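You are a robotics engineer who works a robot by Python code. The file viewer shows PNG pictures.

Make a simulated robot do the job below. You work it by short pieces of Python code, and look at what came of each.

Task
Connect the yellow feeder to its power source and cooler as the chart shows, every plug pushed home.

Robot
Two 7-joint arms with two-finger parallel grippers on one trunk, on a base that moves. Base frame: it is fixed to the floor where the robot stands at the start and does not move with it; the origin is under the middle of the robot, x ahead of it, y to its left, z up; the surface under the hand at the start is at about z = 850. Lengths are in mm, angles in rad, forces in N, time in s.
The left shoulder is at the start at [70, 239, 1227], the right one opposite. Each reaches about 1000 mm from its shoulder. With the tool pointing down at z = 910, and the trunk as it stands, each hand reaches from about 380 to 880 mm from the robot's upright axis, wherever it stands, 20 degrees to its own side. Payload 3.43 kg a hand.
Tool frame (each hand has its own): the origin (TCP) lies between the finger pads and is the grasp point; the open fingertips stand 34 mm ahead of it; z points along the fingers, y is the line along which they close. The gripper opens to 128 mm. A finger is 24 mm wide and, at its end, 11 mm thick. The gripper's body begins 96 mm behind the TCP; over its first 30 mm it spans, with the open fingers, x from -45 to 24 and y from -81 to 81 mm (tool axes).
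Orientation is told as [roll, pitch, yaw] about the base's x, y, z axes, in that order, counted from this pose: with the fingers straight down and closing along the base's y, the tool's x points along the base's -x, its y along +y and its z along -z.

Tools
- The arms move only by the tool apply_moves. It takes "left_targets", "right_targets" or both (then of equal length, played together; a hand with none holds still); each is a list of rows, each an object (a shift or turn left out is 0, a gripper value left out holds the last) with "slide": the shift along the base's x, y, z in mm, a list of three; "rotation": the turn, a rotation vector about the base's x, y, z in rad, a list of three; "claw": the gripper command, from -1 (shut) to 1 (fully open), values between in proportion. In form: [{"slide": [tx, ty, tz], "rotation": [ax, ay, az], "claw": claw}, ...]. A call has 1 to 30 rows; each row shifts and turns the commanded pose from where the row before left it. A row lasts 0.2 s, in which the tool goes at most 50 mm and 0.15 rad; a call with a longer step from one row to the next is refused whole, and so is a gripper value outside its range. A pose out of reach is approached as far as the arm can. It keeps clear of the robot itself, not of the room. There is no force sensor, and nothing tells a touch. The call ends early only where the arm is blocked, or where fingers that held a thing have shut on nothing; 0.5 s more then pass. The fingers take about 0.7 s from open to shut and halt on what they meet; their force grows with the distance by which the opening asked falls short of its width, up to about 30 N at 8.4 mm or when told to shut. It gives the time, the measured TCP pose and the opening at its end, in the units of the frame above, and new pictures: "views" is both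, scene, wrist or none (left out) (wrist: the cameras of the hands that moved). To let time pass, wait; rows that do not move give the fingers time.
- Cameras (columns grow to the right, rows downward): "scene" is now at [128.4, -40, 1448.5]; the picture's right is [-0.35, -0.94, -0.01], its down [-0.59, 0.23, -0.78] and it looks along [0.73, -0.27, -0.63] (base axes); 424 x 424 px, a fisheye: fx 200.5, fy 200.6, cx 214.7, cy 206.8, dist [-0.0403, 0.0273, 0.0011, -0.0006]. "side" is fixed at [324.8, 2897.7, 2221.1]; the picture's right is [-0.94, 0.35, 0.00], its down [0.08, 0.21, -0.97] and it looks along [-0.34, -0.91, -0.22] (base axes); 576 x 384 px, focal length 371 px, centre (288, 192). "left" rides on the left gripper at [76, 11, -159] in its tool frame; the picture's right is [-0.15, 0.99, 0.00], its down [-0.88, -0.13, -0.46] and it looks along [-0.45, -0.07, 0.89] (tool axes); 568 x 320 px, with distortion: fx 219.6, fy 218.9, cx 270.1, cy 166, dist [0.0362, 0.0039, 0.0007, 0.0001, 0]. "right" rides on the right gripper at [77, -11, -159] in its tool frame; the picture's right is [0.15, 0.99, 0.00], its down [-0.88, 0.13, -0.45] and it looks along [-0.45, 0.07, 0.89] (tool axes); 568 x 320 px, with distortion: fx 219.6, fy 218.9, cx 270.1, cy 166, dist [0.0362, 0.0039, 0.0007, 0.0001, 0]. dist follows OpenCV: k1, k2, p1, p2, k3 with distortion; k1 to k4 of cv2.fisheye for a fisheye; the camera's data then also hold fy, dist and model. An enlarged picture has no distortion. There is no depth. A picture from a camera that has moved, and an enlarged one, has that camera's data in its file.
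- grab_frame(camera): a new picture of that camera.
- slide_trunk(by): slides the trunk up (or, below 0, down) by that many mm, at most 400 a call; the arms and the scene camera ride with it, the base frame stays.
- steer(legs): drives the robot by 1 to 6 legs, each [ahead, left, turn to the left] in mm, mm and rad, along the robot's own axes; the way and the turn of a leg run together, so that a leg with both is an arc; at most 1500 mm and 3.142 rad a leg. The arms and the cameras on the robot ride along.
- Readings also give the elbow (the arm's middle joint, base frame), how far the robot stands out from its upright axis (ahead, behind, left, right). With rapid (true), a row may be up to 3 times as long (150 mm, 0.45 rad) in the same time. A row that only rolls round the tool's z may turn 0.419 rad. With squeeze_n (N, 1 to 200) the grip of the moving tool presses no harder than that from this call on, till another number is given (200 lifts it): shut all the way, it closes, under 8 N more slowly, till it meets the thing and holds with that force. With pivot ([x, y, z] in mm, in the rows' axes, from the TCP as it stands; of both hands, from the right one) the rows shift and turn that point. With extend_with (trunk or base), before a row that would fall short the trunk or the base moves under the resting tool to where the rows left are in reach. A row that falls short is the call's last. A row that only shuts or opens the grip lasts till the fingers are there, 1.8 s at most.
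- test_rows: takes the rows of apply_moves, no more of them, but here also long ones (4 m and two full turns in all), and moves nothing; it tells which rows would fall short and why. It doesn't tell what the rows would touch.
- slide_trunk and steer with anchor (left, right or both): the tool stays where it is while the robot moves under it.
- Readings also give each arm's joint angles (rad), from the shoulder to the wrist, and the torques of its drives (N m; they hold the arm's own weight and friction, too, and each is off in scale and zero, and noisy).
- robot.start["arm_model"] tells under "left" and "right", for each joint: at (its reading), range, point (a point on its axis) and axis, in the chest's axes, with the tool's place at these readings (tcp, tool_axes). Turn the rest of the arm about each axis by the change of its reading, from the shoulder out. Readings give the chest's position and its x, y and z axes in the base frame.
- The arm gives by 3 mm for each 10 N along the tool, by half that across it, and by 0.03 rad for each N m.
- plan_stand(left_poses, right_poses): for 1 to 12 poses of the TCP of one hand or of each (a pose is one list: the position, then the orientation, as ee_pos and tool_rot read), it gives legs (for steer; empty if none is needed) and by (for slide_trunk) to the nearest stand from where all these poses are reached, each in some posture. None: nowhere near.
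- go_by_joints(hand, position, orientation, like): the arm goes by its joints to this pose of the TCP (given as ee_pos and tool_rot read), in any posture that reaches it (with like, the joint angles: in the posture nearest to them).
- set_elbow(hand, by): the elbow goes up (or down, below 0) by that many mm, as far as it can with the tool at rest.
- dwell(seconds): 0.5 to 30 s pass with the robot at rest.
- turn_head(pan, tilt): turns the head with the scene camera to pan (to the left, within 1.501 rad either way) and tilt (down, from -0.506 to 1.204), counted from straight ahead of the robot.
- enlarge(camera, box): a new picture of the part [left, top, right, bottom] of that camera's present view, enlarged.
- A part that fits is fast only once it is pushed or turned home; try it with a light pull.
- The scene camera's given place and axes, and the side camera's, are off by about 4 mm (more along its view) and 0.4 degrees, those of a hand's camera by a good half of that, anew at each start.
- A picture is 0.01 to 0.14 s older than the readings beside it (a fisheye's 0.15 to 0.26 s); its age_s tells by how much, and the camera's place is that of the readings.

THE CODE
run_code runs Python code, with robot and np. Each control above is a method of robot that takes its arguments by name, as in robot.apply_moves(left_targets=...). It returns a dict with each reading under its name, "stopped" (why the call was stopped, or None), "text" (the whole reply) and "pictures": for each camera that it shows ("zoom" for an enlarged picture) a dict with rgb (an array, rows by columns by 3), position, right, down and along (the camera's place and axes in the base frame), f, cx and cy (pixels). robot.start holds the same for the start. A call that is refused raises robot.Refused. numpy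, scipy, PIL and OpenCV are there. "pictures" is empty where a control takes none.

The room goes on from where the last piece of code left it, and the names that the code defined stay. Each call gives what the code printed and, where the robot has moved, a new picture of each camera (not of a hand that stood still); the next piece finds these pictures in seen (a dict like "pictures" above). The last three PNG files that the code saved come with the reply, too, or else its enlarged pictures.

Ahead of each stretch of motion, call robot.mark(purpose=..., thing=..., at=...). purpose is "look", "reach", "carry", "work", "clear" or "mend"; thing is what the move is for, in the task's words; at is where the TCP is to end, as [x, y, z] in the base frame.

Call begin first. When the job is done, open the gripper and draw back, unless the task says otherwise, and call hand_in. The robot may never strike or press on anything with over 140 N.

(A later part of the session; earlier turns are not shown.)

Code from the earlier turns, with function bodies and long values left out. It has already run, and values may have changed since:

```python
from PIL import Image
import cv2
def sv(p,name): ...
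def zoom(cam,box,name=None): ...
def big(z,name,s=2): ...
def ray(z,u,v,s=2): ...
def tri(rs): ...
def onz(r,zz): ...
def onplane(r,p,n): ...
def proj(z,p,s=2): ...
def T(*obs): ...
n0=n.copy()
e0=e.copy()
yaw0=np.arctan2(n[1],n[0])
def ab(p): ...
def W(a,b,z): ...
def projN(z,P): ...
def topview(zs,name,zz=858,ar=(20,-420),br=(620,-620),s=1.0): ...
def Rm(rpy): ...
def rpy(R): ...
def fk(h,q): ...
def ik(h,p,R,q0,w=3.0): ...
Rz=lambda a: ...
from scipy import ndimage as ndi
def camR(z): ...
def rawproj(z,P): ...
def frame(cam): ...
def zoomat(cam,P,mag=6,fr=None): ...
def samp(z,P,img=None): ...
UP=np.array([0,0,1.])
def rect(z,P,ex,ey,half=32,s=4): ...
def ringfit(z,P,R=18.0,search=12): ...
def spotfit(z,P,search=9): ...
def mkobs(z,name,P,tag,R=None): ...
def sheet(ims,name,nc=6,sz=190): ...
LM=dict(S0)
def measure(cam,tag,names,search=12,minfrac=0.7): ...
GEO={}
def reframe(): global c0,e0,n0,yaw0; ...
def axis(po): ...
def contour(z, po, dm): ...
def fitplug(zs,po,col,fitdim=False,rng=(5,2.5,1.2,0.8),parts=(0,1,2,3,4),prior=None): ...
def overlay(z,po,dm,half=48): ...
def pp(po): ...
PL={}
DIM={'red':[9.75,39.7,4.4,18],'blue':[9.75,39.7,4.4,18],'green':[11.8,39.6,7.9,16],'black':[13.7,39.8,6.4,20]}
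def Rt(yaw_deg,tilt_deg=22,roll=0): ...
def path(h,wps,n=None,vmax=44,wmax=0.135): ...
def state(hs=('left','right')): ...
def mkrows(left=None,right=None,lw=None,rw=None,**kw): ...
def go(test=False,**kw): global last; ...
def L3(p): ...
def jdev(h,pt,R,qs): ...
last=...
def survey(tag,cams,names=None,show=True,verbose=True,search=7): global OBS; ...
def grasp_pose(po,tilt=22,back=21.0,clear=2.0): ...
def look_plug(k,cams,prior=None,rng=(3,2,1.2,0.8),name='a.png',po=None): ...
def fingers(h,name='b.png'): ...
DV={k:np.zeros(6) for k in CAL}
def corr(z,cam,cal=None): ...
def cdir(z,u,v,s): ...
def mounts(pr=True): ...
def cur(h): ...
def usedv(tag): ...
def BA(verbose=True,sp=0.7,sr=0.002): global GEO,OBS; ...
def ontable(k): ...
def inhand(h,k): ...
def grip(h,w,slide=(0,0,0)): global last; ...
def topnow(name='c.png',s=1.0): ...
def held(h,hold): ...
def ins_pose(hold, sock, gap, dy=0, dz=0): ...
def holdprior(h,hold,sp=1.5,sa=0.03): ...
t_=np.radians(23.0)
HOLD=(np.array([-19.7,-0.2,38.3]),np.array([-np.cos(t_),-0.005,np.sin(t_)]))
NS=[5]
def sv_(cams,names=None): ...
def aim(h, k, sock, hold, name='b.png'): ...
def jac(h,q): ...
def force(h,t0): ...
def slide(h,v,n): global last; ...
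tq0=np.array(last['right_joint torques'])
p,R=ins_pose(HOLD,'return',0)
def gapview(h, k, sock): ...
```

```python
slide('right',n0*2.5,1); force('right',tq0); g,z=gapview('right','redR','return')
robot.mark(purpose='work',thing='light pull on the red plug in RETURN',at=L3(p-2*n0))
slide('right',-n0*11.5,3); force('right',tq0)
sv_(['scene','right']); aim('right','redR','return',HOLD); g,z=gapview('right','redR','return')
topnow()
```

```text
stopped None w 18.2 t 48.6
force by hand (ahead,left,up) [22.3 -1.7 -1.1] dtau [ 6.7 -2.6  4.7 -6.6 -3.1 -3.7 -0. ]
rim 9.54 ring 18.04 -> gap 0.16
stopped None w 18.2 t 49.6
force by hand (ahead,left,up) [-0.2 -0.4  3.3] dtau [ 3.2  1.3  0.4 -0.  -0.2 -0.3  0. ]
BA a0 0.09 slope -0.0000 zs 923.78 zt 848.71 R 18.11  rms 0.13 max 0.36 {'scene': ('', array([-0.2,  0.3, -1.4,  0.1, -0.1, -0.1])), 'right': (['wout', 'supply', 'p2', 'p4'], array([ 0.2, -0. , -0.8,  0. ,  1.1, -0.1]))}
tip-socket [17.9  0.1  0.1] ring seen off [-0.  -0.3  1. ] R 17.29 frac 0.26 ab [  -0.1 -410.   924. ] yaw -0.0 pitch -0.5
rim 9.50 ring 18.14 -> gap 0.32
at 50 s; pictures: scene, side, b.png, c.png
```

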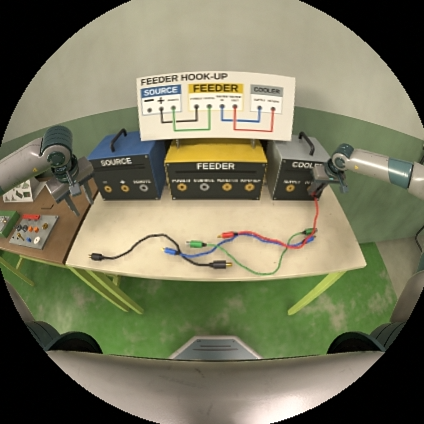

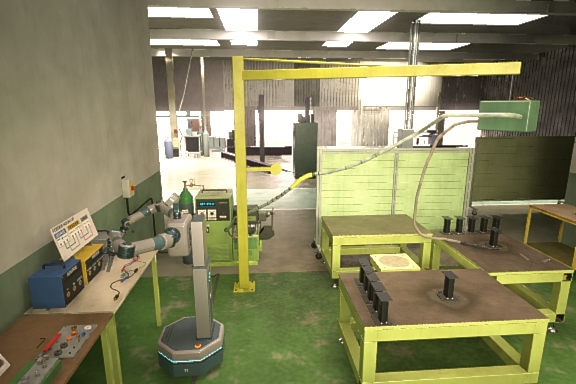

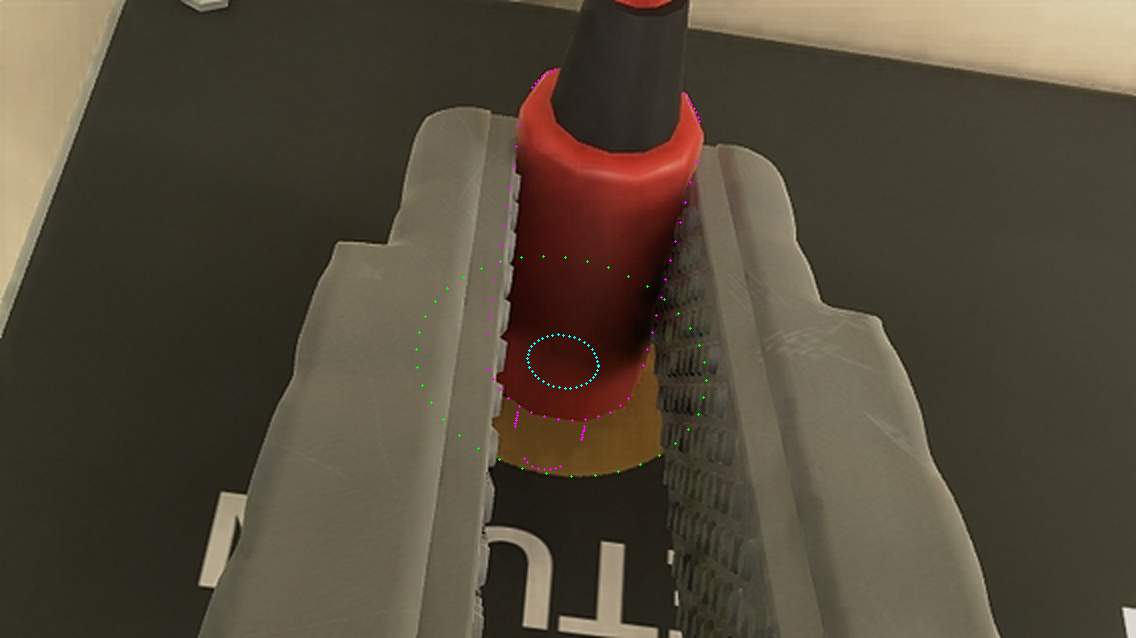

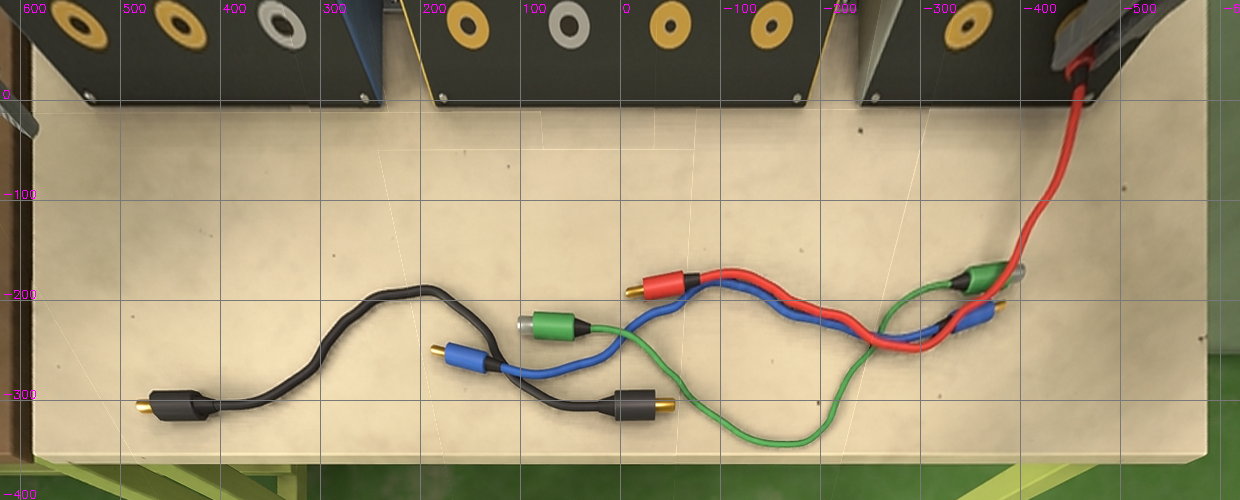

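```python
slide('right',-n0*2.2,1); force('right',tq0); g,z=gapview('right','redR','return')
big(zoomat('scene',W(-210,-300,860),6),'a.png'); big(zoomat('scene',W(-210,-90,860),6),'b.png'); big(zoomat('side',W(-220,-200,860),10),'c.png')
```

```text
stopped None w 18.2 t 50.1
force by hand (ahead,left,up) [-7.  -1.2  4.9] dtau [ 2.1  2.9 -0.9  1.2  0.5  0.9  0. ]
rim 10.14 ring 19.00 -> gap 0.56
at 50 s; pictures: scene, side, a.png, b.png, c.png
```

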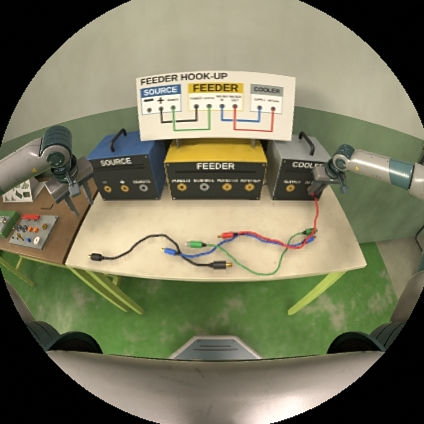

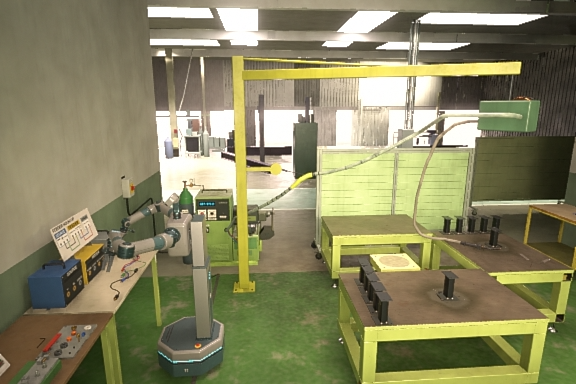

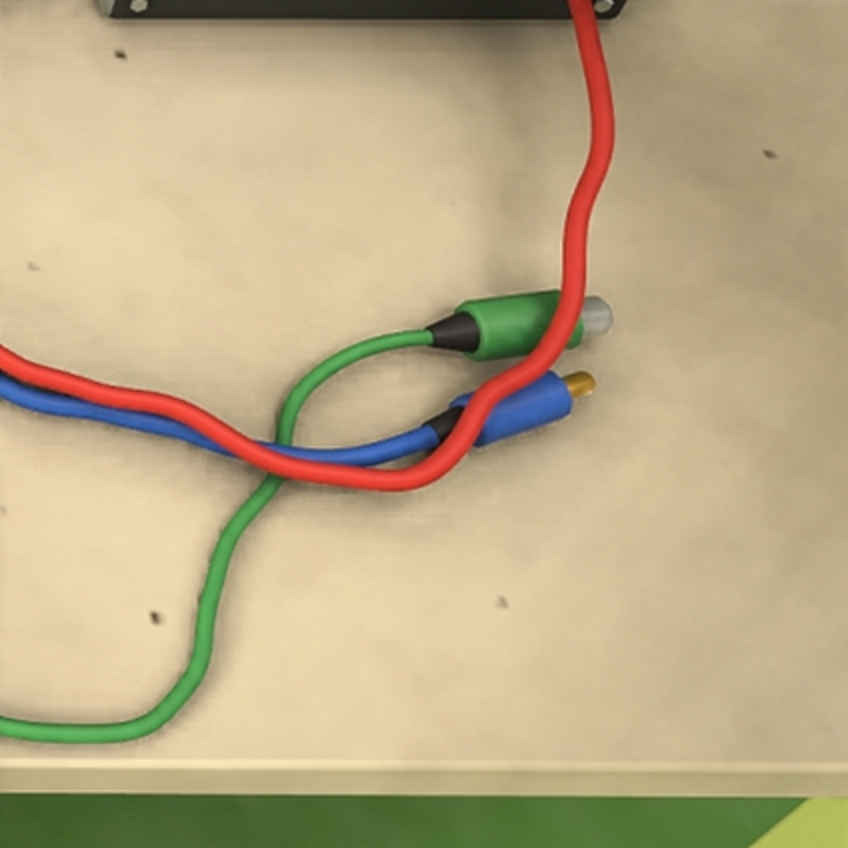

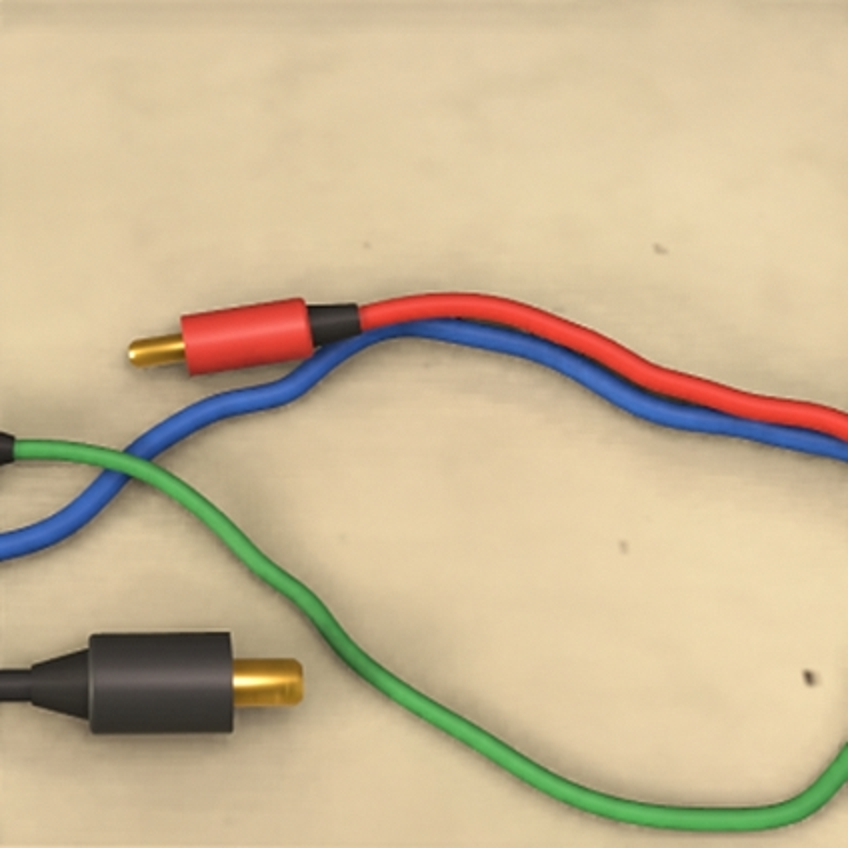

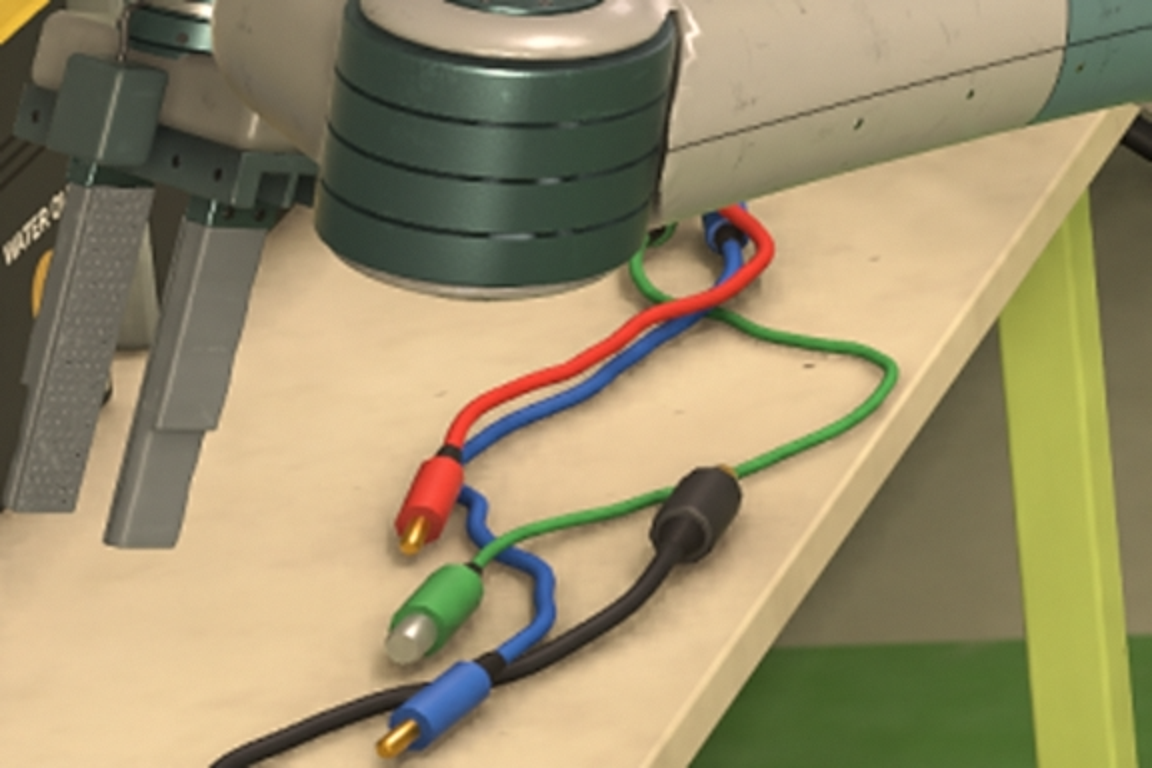

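```python
robot.mark(purpose='clear',thing='red plug in RETURN',at=L3(W(-270,-420,1050)))
last=robot.apply_moves(right_targets=[dict(slide=L3(n0*2.5)),dict(claw=46/64-1)])
sv_(['scene','right']); g,z=gapview('right','redR','return'); big(z,'b.png')
zs=look_plug('redL',['scene'],po=np.r_[W(-190,-22,GEO['zt']+10),yaw0+np.radians(99),0],prior=ontable('redL'))
def plan(cam,P,name,half=80,zz=None,s=5,mag=5):
    P=np.array(P,float); P[2]=GEO['zt']+5 if zz is None else zz
    z=zoomat(cam,P,mag); im=np.clip(rect(z,P,-e0,-n0,half,s),0,255).astype(np.uint8); A=ab(P)
    for a in range(-400,40,20):
        y=int((A[0]-a+half)*s); cv2.line(im,(0,y),(12,y),(255,0,255),1); cv2.putText(im,str(a),(14,y+4),0,0.4,(255,0,255),1)
    for b in range(-600,601,20):
        x=int((A[1]-b+half)*s); cv2.line(im,(x,0),(x,12),(255,0,255),1); cv2.putText(im,str(b),(x-12,24),0,0.4,(255,0,255),1)
    Image.fromarray(im).save(name); return im,A
def foot(im,A,p,R,w,half=80,s=5,col=(0,255,255)):
    for sy in(-1,1):
        Q=[ab(p+R@[x,sy*(w/2+y),34]) for x,y in[(12,0),(12,11),(-12,11),(-12,0)]]
        cv2.polylines(im,[np.array([[(A[1]-q[1]+half)*s,(A[0]-q[0]+half)*s] for q in Q]).round().astype(np.int32)],True,col,1)
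im,A=plan('scene',PL['redL'][:3],'c.png'); p,R=grasp_pose(PL['redL'],20,clear=1); foot(im,A,p,R,26); Image.fromarray(im).save('c.png')
```

```text
BA a0 -0.05 slope 0.0002 zs 923.58 zt 848.54 R 18.11  rms 0.13 max 0.36 {'scene': ('', array([ 0.2,  0. ,  0. , -0.2, -0. ,  0.2])), 'right': (['wout', 'supply', 'return', 'p2', 'p4'], array([ 0. ,  1. ,  0.3, -1.5,  0.1, -0.4]))}
rim 9.28 ring 18.08 -> gap 0.50
redL ab [-188.3  -23.8  858. ] yaw 101.0 pitch -0.6
at 51 s; pictures: scene, right, side, b.png, a.png, c.png
```

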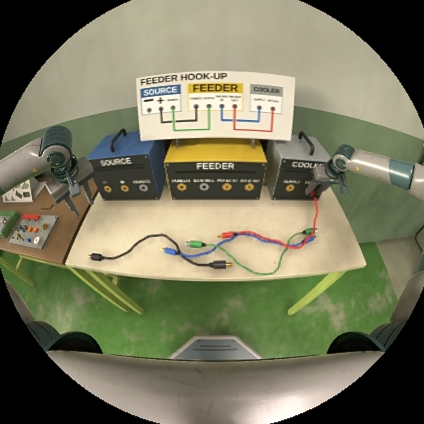

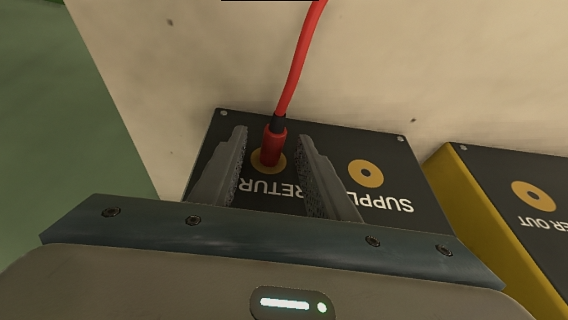

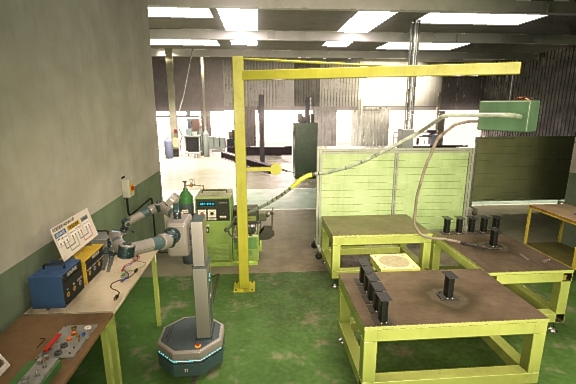

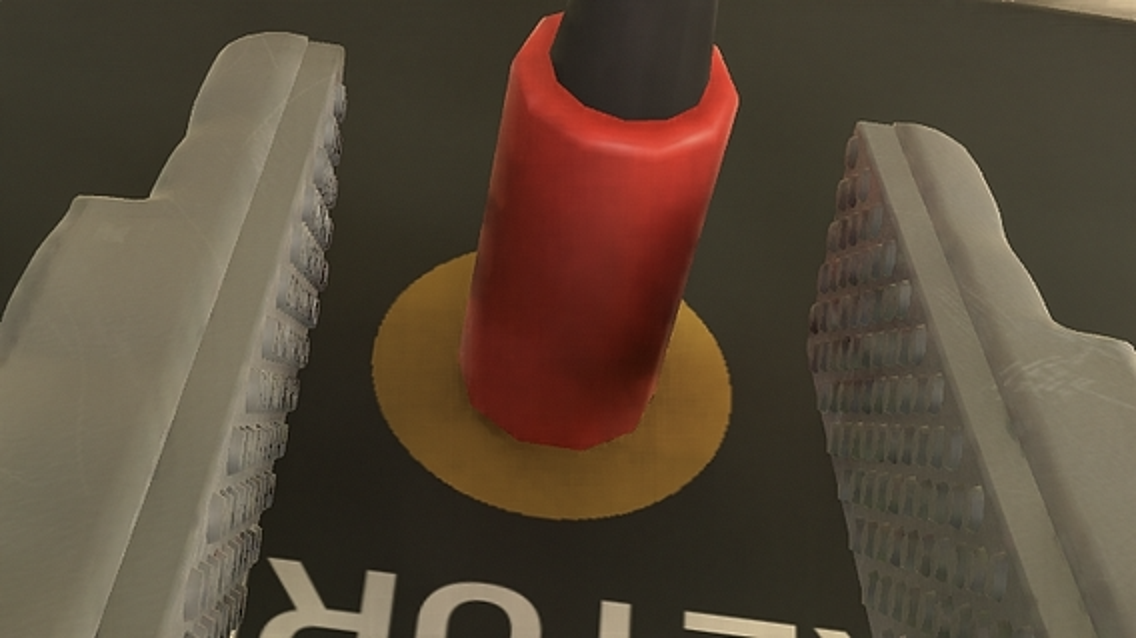

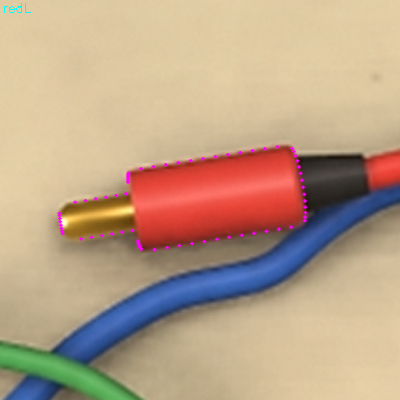

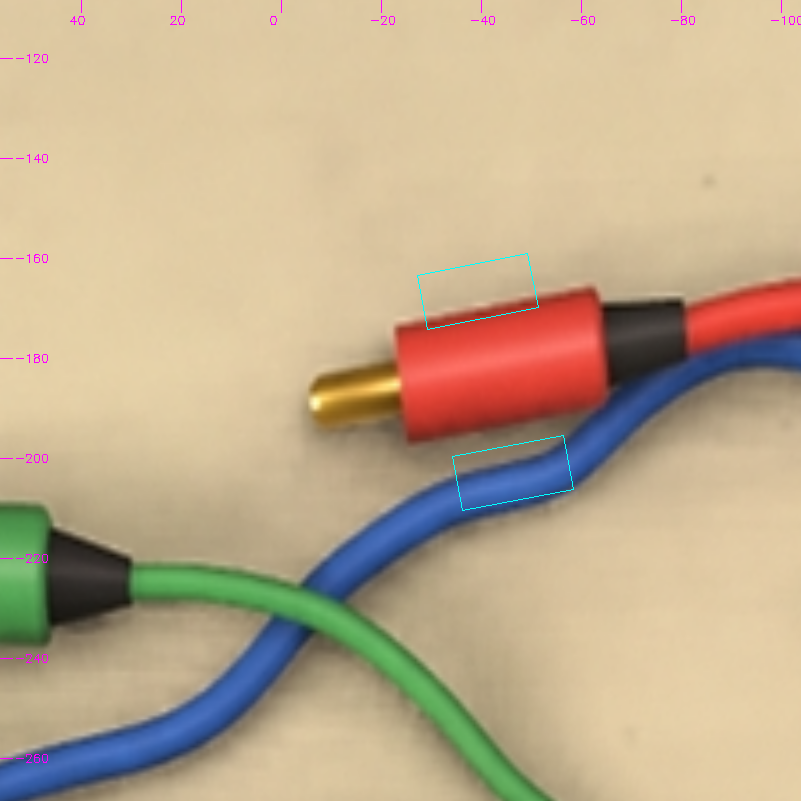

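```python
p,R=grasp_pose(PL['redL'],20,clear=1.2); lat=-R[:,1]; print(lat@n0)
pre=p+lat*3-R[:,2]*45
pr_,Rr_=cur('right')
robot.mark(purpose='reach',thing='left plug of the red lead',at=L3(p))
kw=dict(left=[(W(-205,60,1010),Rt(90,20)),(pre,R)],right=[(pr_-Rr_[:,2]*55,Rr_),(W(-270,-430,1060),Rt(-50,20))],lw=32)
go(test=True,**kw); go(**kw)
sv_(['scene','left','right']); state(['left'])
zs=look_plug('redL',['left','scene'],prior=lambda x:[x[4]/.05])
im,A=plan('left',PL['redL'][:3],'c.png',mag=2.2); p,R=grasp_pose(PL['redL'],20,clear=1.2); foot(im,A,p+lat*3,R,32); foot(im,A,p+lat*14,R,32,col=(255,255,0)); Image.fromarray(im).save('c.png')
```

```text
0.9817031214599582
14 every row is in reach
left ab [-176.1  -69.4  926.3] rpy [  0.27 -19.75 100.57] w 32.6 q [ 1.59 -0.09 -1.82  1.36 -1.48  1.67  0.04] elbow [-246.7  172.4 1229.3]
right ab [-268.5 -428.9 1060.9] rpy [  0.07 -20.1  -50.03] w 45.8 q [ 2.2   1.25 -2.11  2.34 -1.72  1.61 -1.22] elbow [-521.5 -637.3 1306.2]
t 55.5 stopped None chest [132.0, -163.4, 1226.6]
BA a0 -0.11 slope -0.0002 zs 923.95 zt 848.87 R 18.10  rms 0.13 max 0.35 {'scene': ('', array([ 0.2,  0. ,  0.2, -0.2, -0.1, -0.2])), 'left': (['win', 'p0', 'p10'], array([ 0.2, -0.4, -0.3,  0.4,  0.6,  0.2])), 'right': (['supply', 'return', 'p2'], array([-0.2,  0.2, -0.2, -0.4, -0.2,  0.6]))}
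left ab [-176.6  -70.8  926.4] rpy [  0.31 -19.73 100.56] w 32.6 q [ 1.59 -0.09 -1.82  1.36 -1.48  1.67  0.04] elbow [-246.6  172.1 1229.3]
t 55.5 stopped None chest [132.0, -163.4, 1226.6]
redL ab [-188.2  -23.4  858.6] yaw 95.7 pitch -8.8
at 56 s; pictures: scene, right, left, side, a.png, c.png
```

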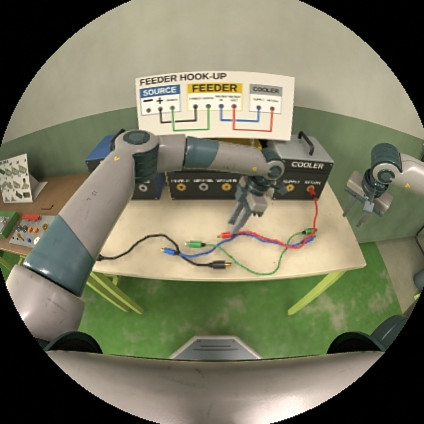

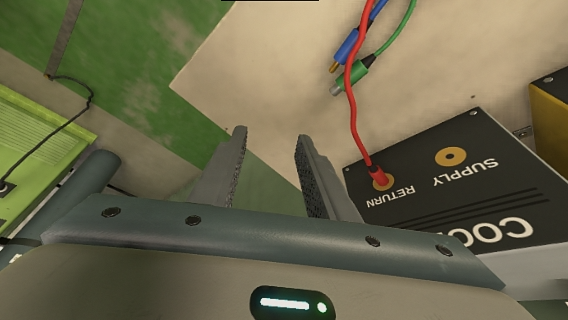

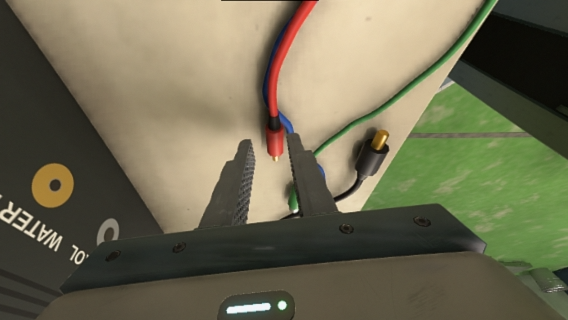

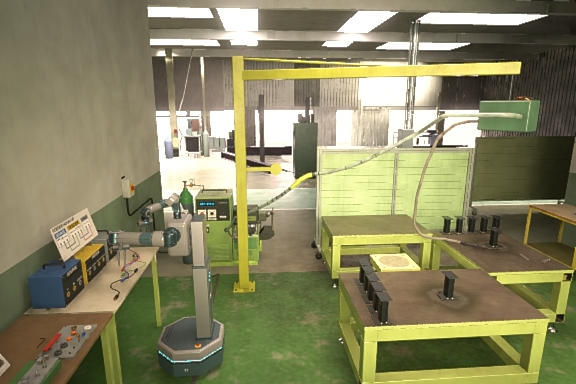

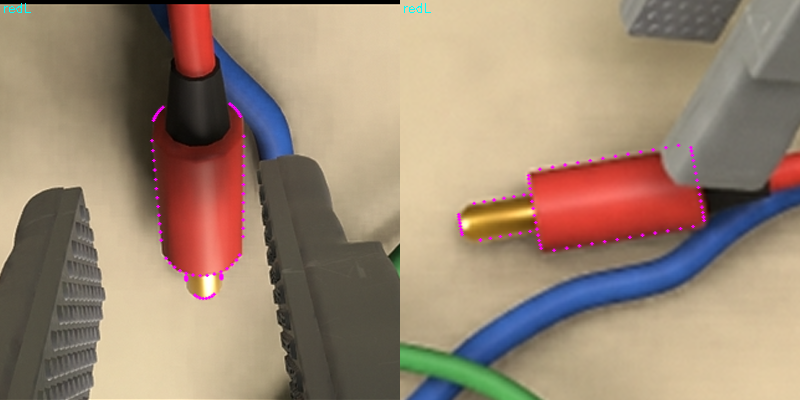

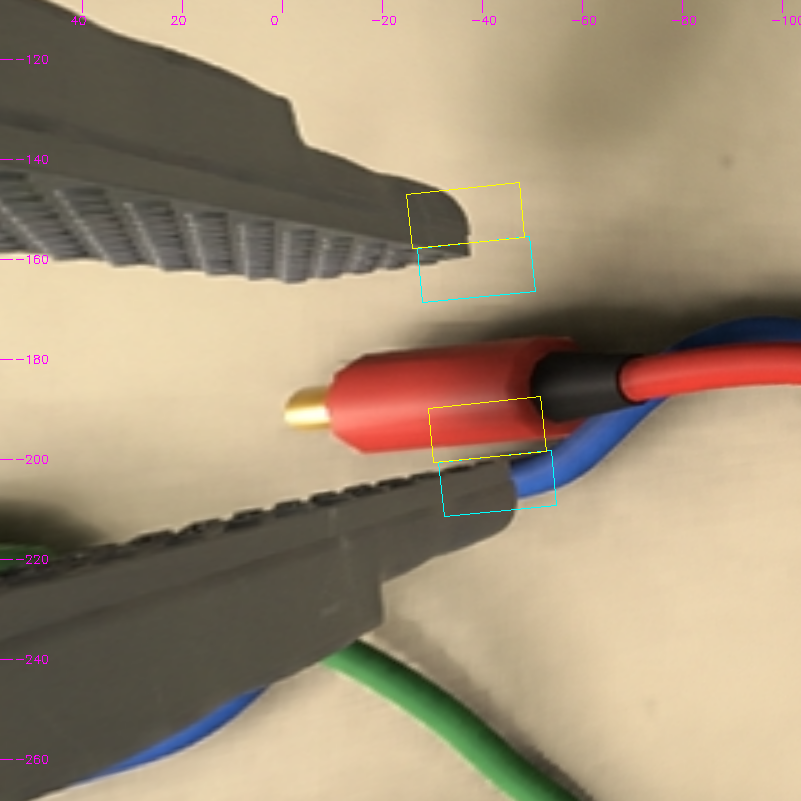

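```python
p,R=grasp_pose(PL['redL'],13,clear=2.5); lat=-R[:,1]
robot.mark(purpose='reach',thing='left plug of the red lead',at=L3(p+lat*15))
go(left=[(p+lat*3+UP*19,R),(p+lat*4+UP*9.5,R),(p+lat*14.5+UP*8,R),(p+lat*15,R)],vmax=9,wmax=0.06)
sv_(['scene','left']); state(['left'])
po=PL['redL'].copy(); po[:3]+=lat*8.5
zs=look_plug('redL',['left','scene'],po=po,prior=lambda x:[(x[4]+0.15)/.08]); HOLD=inhand('left','redL')
big(zoomat('scene',PL['redL'][:3],8),'b.png')
```

```text
left ab [-172.7  -47.1  893.7] rpy [  0.24 -13.2   96.04] w 32.4 q [ 1.55  0.02 -1.83  1.48 -1.57  1.54 -0.02] elbow [-244.3  222.9 1209.2]
t 57.6 stopped None chest [131.2, -161.3, 1227.7]
BA a0 0.05 slope 0.0001 zs 923.97 zt 848.87 R 18.10  rms 0.13 max 0.35 {'scene': ('', array([-0.1,  0. , -0. , -0.1, -0. , -0.3])), 'left': (['win'], array([ 0.2, -0.1, -0. ,  0.2,  0.2,  0.1]))}
left ab [-171.6  -47.6  892.5] rpy [  0.47 -13.24  95.86] w 32.4 q [ 1.55  0.02 -1.83  1.48 -1.57  1.54 -0.02] elbow [-244.4  222.8 1209.2]
t 57.6 stopped None chest [131.2, -161.3, 1227.7]
redL ab [-180.8  -26.6  860.7] yaw 96.2 pitch 2.6
in hand: front [-14.    6.7  36. ] mid [ 5.7  6.6 32.3] tilt 10.6 side 0.2 finger clearance 7.8
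at 58 s; pictures: scene, left, side, a.png, b.png
```

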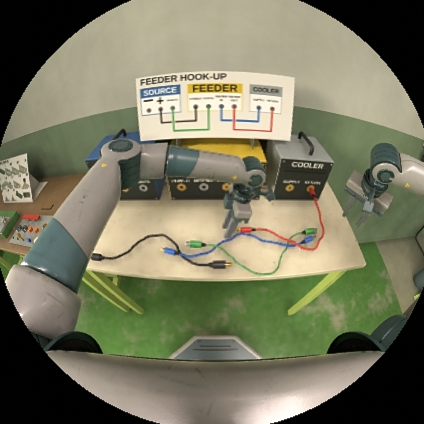

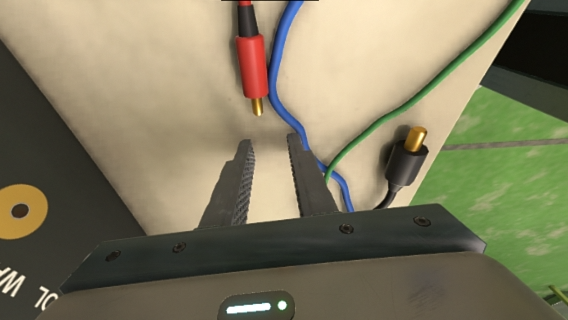

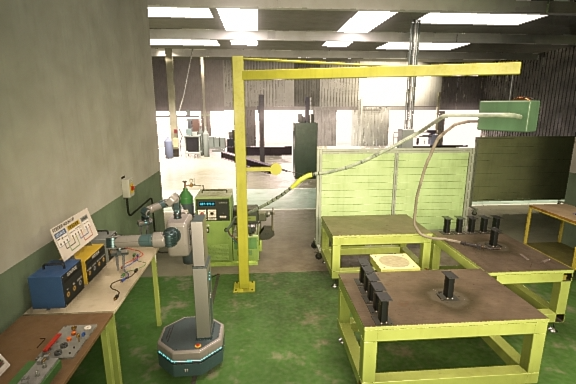

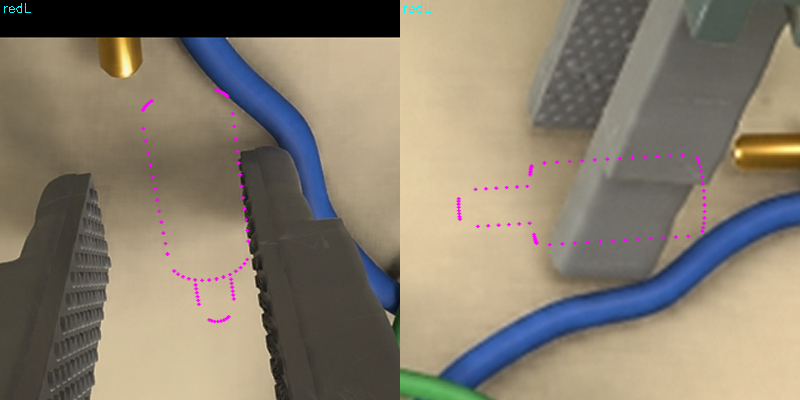

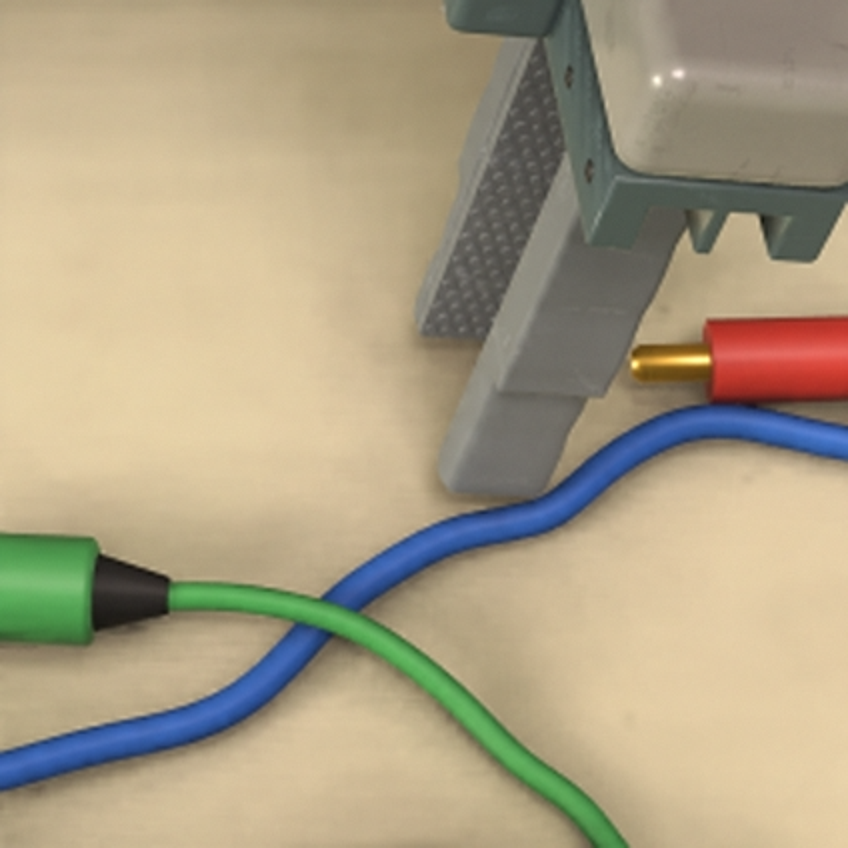

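```python
print(last['text'])
zs=look_plug('redL',['left','scene'],po=np.r_[W(-166,-90,GEO['zt']+10),yaw0+np.radians(91),0],prior=lambda x:[x[4]/.1])
im,A=plan('scene',PL['redL'][:3],'b.png'); p,R=grasp_pose(PL['redL'],20,clear=1.2); foot(im,A,p,R,26); foot(im,A,*cur('left'),32.4,col=(255,255,0)); Image.fromarray(im).save('b.png')
topnow()
```

```text
t: 57.6
left_ee_pos: [662.0, -352.8, 892.4]
left_tool_rot: [0.005, -0.23, 1.406]
left_grip_width: 32.4
left_joint angles: [1.55, 0.023, -1.827, 1.477, -1.573, 1.539, -0.019]
left_joint torques: [24.8, -0.83, 6.28, 0.03, -0.51, -0.27, 0.07]
left_elbow: [664.6, -73.1, 1209.2]
right_ee_pos: [466.6, -694.8, 1062.6]
right_tool_rot: [0.003, -0.348, -1.146]
right_grip_width: 45.8
right_joint angles: [2.199, 1.253, -2.11, 2.34, -1.726, 1.606, -1.22]
right_joint torques: [11.91, -10.7, 8.61, -1.94, -0.56, -0.12, -0.14]
right_elbow: [167.9, -828.3, 1306.2]
left joints allow a turn about the tool's z of: [2.967, -2.967]
trunk travel left (down, up): [-707.0, 233.0]
robot x, y, heading: [125.3, -161.4, -0.259]
stands out: [637.0, 299.0, 304.0, 718.0]
chest position: [131.2, -161.3, 1227.7]
chest axes: [[0.9667, -0.2559, -0.0028], [0.256, 0.9667, 0.0018], [0.0022, -0.0024, 1.0]]
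head pan, tilt: [0.0, 0.799]
redL ab [-163.2  -93.4  859.2] yaw 91.7 pitch -1.8
at 58 s; pictures: a.png, b.png, c.png
```

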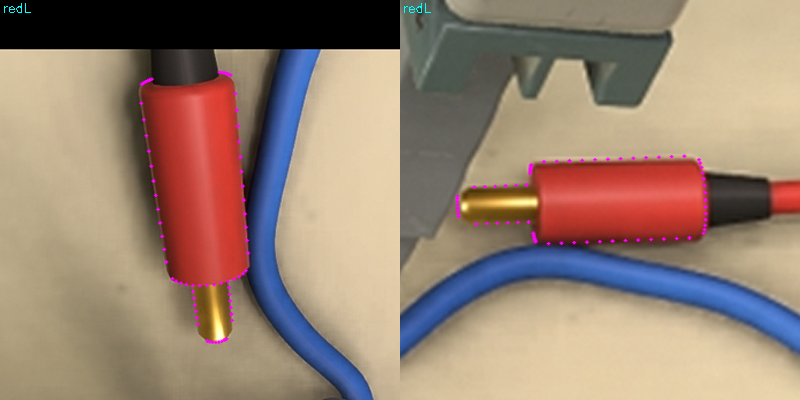

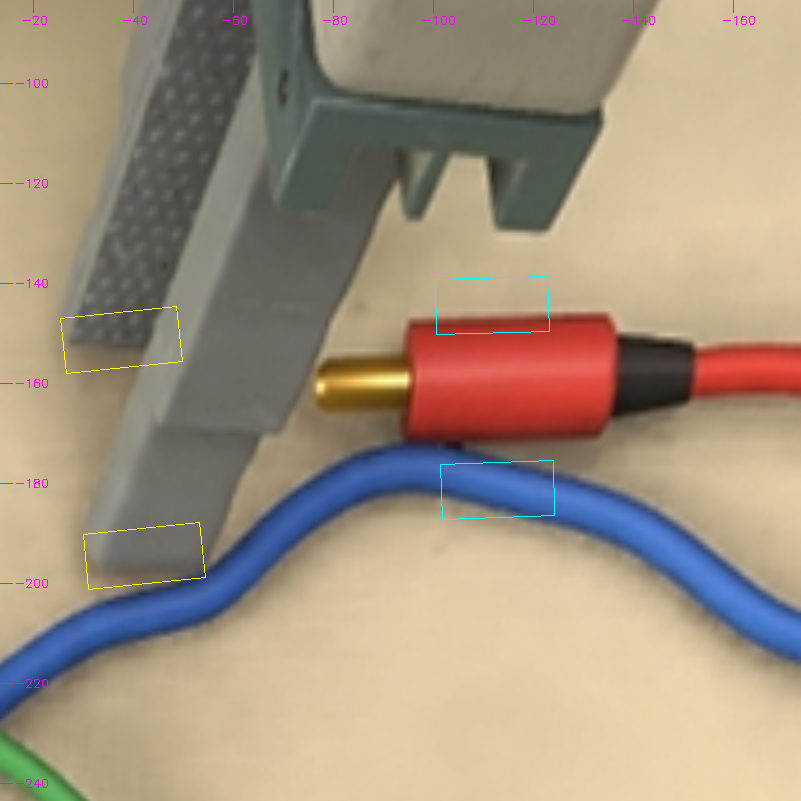

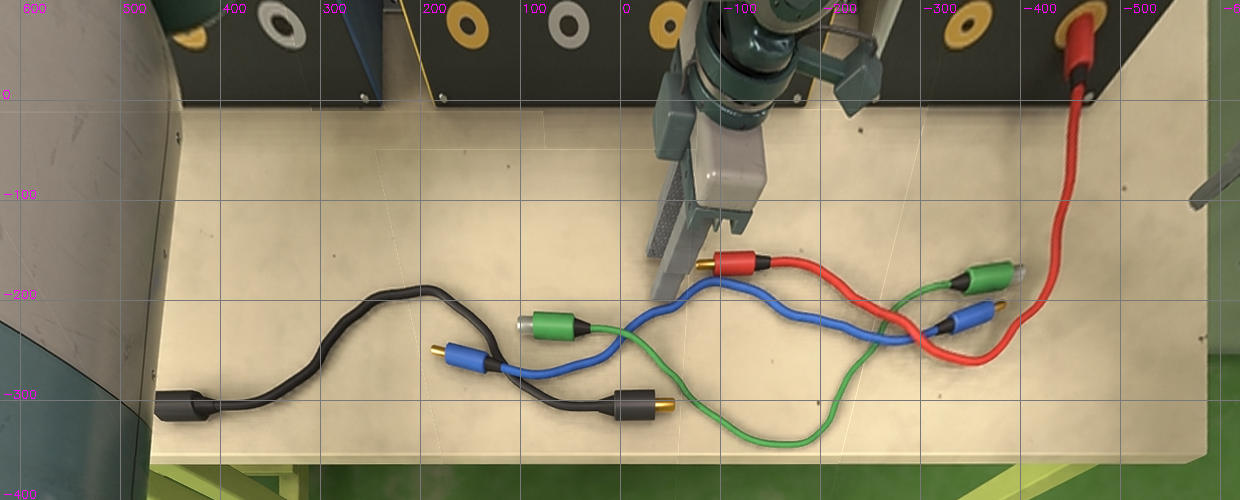

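```python
p,R=grasp_pose(PL['redL'],20,clear=1.5); lat=-R[:,1]; off=UP*5.0
p_,R_=cur('left')
robot.mark(purpose='mend',thing='left plug of the red lead, which sprang aside',at=L3(p+lat*21))
go(left=[(W(-163,-72,897)+off,Rt(94,16)),(p+lat*2+UP*10+off,R),(p+lat*21+UP*8.5+off,R)],vmax=15,wmax=0.06)
sv_(['scene','left']); state(['left'])
po=PL['redL'].copy(); po[:3]+=lat*15
zs=look_plug('redL',['left','scene'],po=po,prior=lambda x:[(x[4])/.08]); HOLD=inhand('left','redL')
big(zoomat('scene',PL['redL'][:3],8),'b.png')
```

```text
left ab [-141.4 -122.3  894.7] rpy [ -0.23 -19.92  91.76] w 32.6 q [ 1.53 -0.25 -1.86  1.07 -1.55  1.65 -0.23] elbow [-266.9  103.8 1205.1]
t 60.2 stopped None chest [129.9, -164.3, 1226.8]
BA a0 -0.00 slope -0.0004 zs 924.18 zt 849.06 R 18.10  rms 0.13 max 0.34 {'scene': ('', array([ 0.1,  0. ,  0.2, -0.1, -0.2, -0.2])), 'left': (['wout'], array([ 0.1, -0.5, -0.3,  0.5, -0.3,  0.5]))}
left ab [-141.5 -123.2  894.8] rpy [ -0.23 -19.89  91.7 ] w 32.6 q [ 1.53 -0.25 -1.86  1.07 -1.55  1.65 -0.23] elbow [-266.9  103.7 1205.1]
t 60.2 stopped None chest [129.9, -164.3, 1226.8]
redL ab [-148.6  -97.1  860.4] yaw 91.5 pitch -3.9
in hand: front [-13.    6.6  41.3] mid [ 5.3  6.6 33.3] tilt 23.8 side -0.2 finger clearance 9.7
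at 60 s; pictures: scene, left, side, a.png, b.png
```

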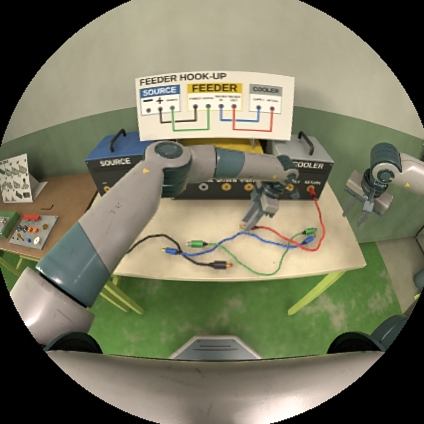

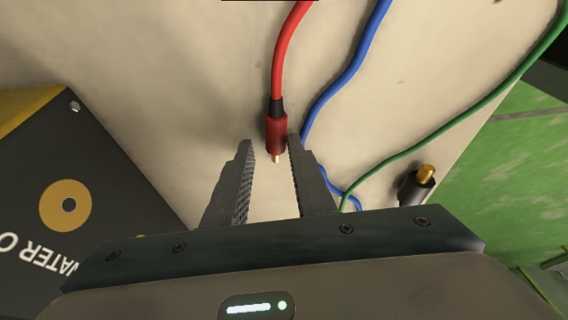

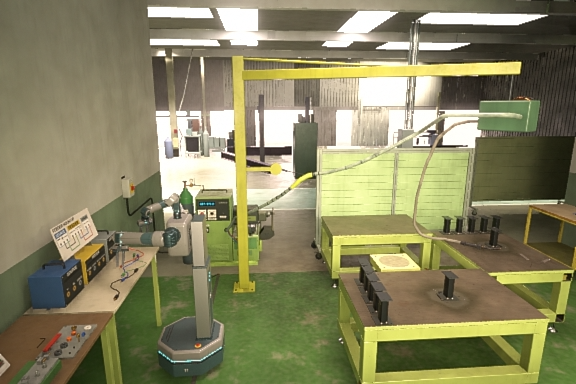

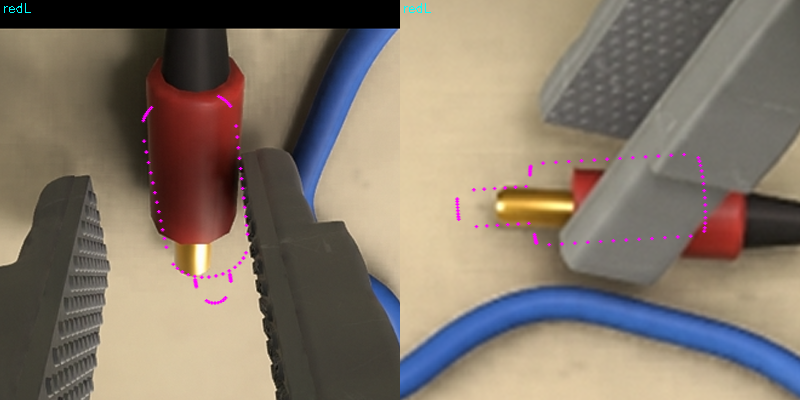

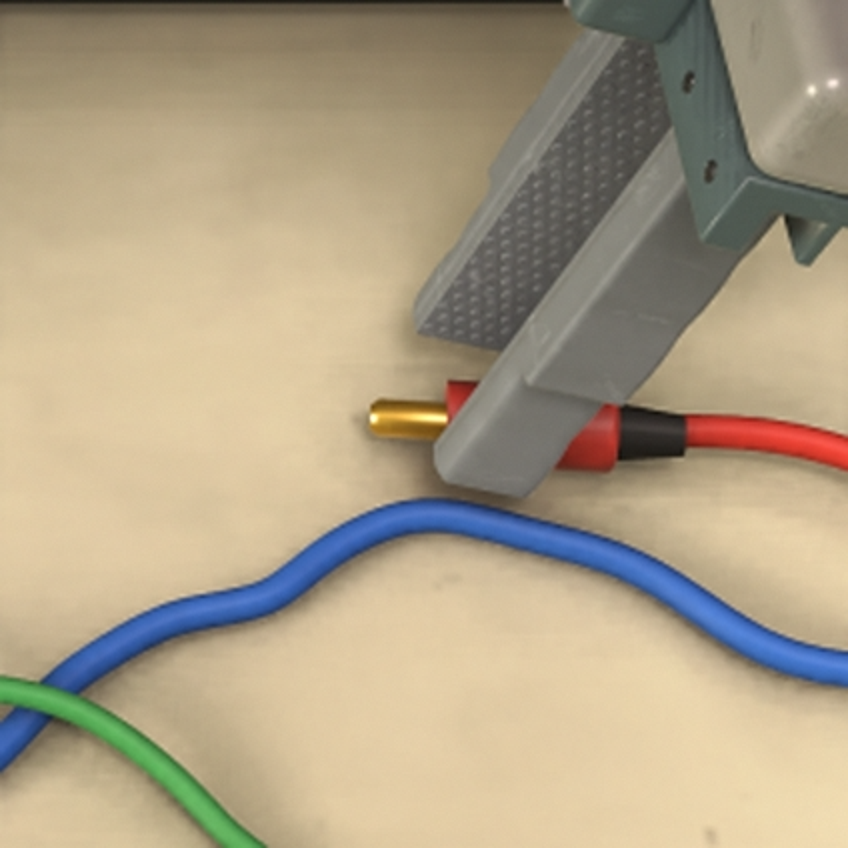

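```python
zs=look_plug('redL',['left','scene'],po=np.r_[W(-148.6,-107,GEO['zt']+10),yaw0+np.radians(87),0],prior=lambda x:[(x[4])/.05]); HOLD=inhand('left','redL')
p,R=grasp_pose(PL['redL'],20,back=23,clear=1.5); lat=-R[:,1]
robot.mark(purpose='reach',thing='left plug of the red lead',at=L3(p+lat*4))
go(left=[(p+lat*4,R)],vmax=15,wmax=0.06)
sv_(['scene','left']); state(['left'])
zs=look_plug('redL',['left','scene'],prior=lambda x:[(x[4])/.05]); HOLD=inhand('left','redL')
```

```text
redL ab [-146.2 -106.8  859.4] yaw 84.6 pitch -3.1
in hand: front [-3.5  4.4 38.9] mid [14.8  6.9 31.2] tilt 23.0 side -7.0 finger clearance 9.7
left ab [-145.6 -139.3  887.2] rpy [ -0.22 -20.28  84.58] w 32.3 q [ 1.52 -0.29 -1.87  1.05 -1.59  1.62 -0.33] elbow [-268.3   90.  1200.2]
t 61.4 stopped None chest [129.9, -164.5, 1226.8]
BA a0 -0.19 slope 0.0000 zs 924.19 zt 849.05 R 18.09  rms 0.13 max 0.34 {'scene': ('', array([ 0.3,  0. , -0.1, -0. , -0.5,  0. ])), 'left': (['wout', 'p2'], array([-0.4, -0.2, -0.5,  1.8, -0.8, -1.3]))}
left ab [-144.9 -139.8  887.1] rpy [ -0.31 -20.2   84.66] w 32.3 q [ 1.52 -0.29 -1.87  1.05 -1.59  1.62 -0.33] elbow [-268.1   90.  1200.2]
t 61.4 stopped None chest [129.9, -164.5, 1226.8]
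redL ab [-146.5 -109.   859.5] yaw 84.2 pitch -3.4
in hand: front [-19.1   4.6  36.5] mid [-0.8  4.8 28.5] tilt 23.6 side -0.3 finger clearance 2.0
at 61 s; pictures: scene, left, side, a.png
```

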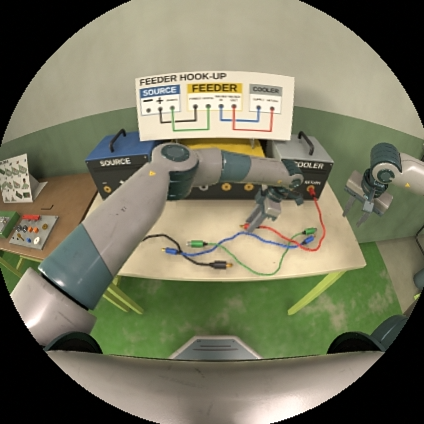

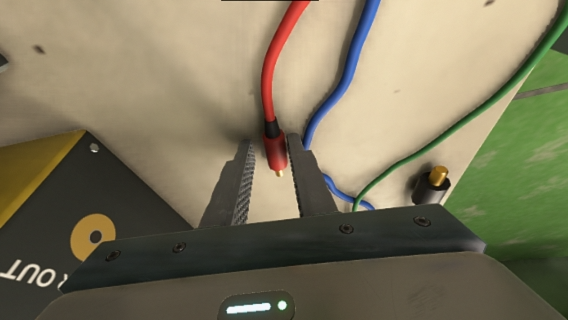

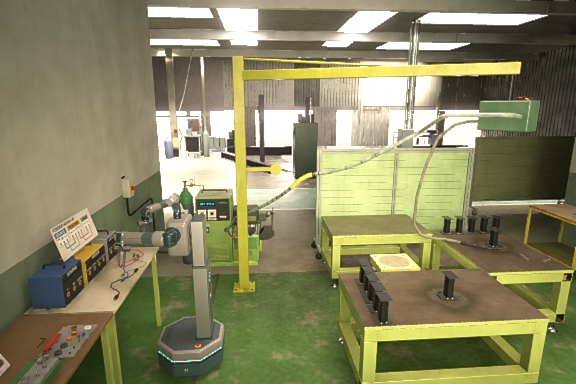

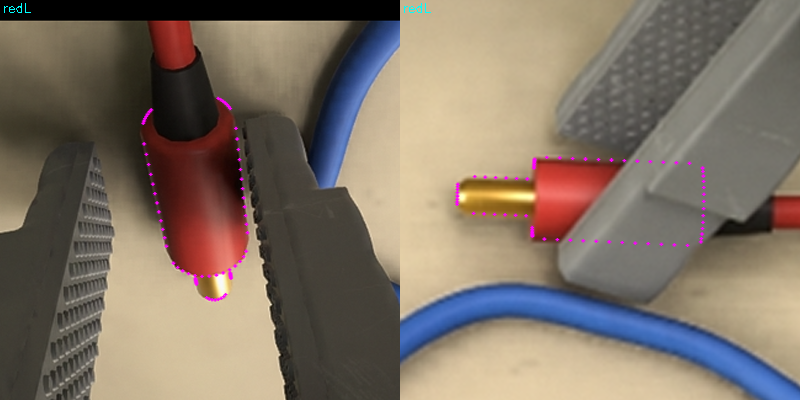

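```python
def centred(hold):
    F,a=hold; F=F.copy(); a=a.copy(); F[1]=0; a[1]=0; return F,a/np.linalg.norm(a)
grip('left',0); HOLD=centred(HOLD)
sv_(['scene','left'])
zs=look_plug('redL',['left','scene'],po=held('left',HOLD),prior=holdprior('left',HOLD,2,0.05)); HOLD=inhand('left','redL')
if 15<last['left_grip_width']<22 and HOLD[0][0]<-15:
    p,R=ins_pose(HOLD,'wout',18+12)
    robot.mark(purpose='carry',thing='red plug to the feeder WATER OUT socket',at=L3(p))
    wp=[(W(-143,-138,930),Rt(80,21)),(W(-120,-135,980),Rt(35,23)),(W(-88,-135,962),Rt(5,23)),(p,R)]
    go(test=True,left=wp,vmax=30); go(left=wp,vmax=30)
    sv_(['scene','left','right'])
    zs=look_plug('redL',['left','scene'],po=held('left',HOLD),prior=holdprior('left',HOLD),rng=(2,1.2,0.8)); H2=inhand('left','redL')
    aim('left','redL','wout',H2); topnow()
```

```text
width 18.0 None 62.3
BA a0 0.02 slope -0.0004 zs 924.60 zt 849.43 R 18.09  rms 0.13 max 0.36 {'scene': ('', array([ 0.2,  0. , -0.1, -0. , -0.4,  0.1])), 'left': (['p2'], array([-0.4, -0.4, -0.6,  0.9, -1.3,  0.3]))}
redL ab [-141.8 -110.3  859.8] yaw 83.5 pitch -3.1
in hand: front [-19.   -0.4  36.5] mid [-0.6 -0.1 28.6] tilt 23.4 side -0.9 finger clearance 2.0
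14 every row is in reach
left ab [ -65.1 -135.2  950.7] rpy [ -0.02 -22.87   1.07] w 18.1 q [ 1.67 -0.07 -1.87  1.38 -1.83  1.25 -1.59] elbow [-246.8  181.6 1255.5]
t 65.8 stopped None chest [130.0, -164.1, 1226.8]
BA a0 -0.20 slope 0.0000 zs 924.56 zt 849.45 R 18.10  rms 0.13 max 0.34 {'scene': ('', array([ 0. ,  0.1, -0. , -0.1, -0.1, -0.2])), 'left': (['power', 'control', 'win', 'supply', 'return', 'p0', 'p2', 'p8', 'p10'], array([ 0.3,  0.1,  0.1, -0.9,  0.6, -0.9])), 'right': (['supply', 'return', 'p2'], array([ 0. ,  0.3, -0.2, -0.8,  0.5,  0.5]))}
redL ab [ -31.7 -133.6  924. ] yaw 0.9 pitch -0.1
in hand: front [-19.1  -0.2  36.8] mid [-0.8 -0.1 29. ] tilt 23.2 side -0.1 finger clearance 65.0
tip-socket [-13.7   1.8  -0.6] ring seen off [ 0.  0. -0.] R 18.11 frac 0.41 ab [ -31.7 -133.6  924. ] yaw 0.9 pitch -0.1
at 73 s; pictures: scene, left, side, a.png, b.png, c.png
```

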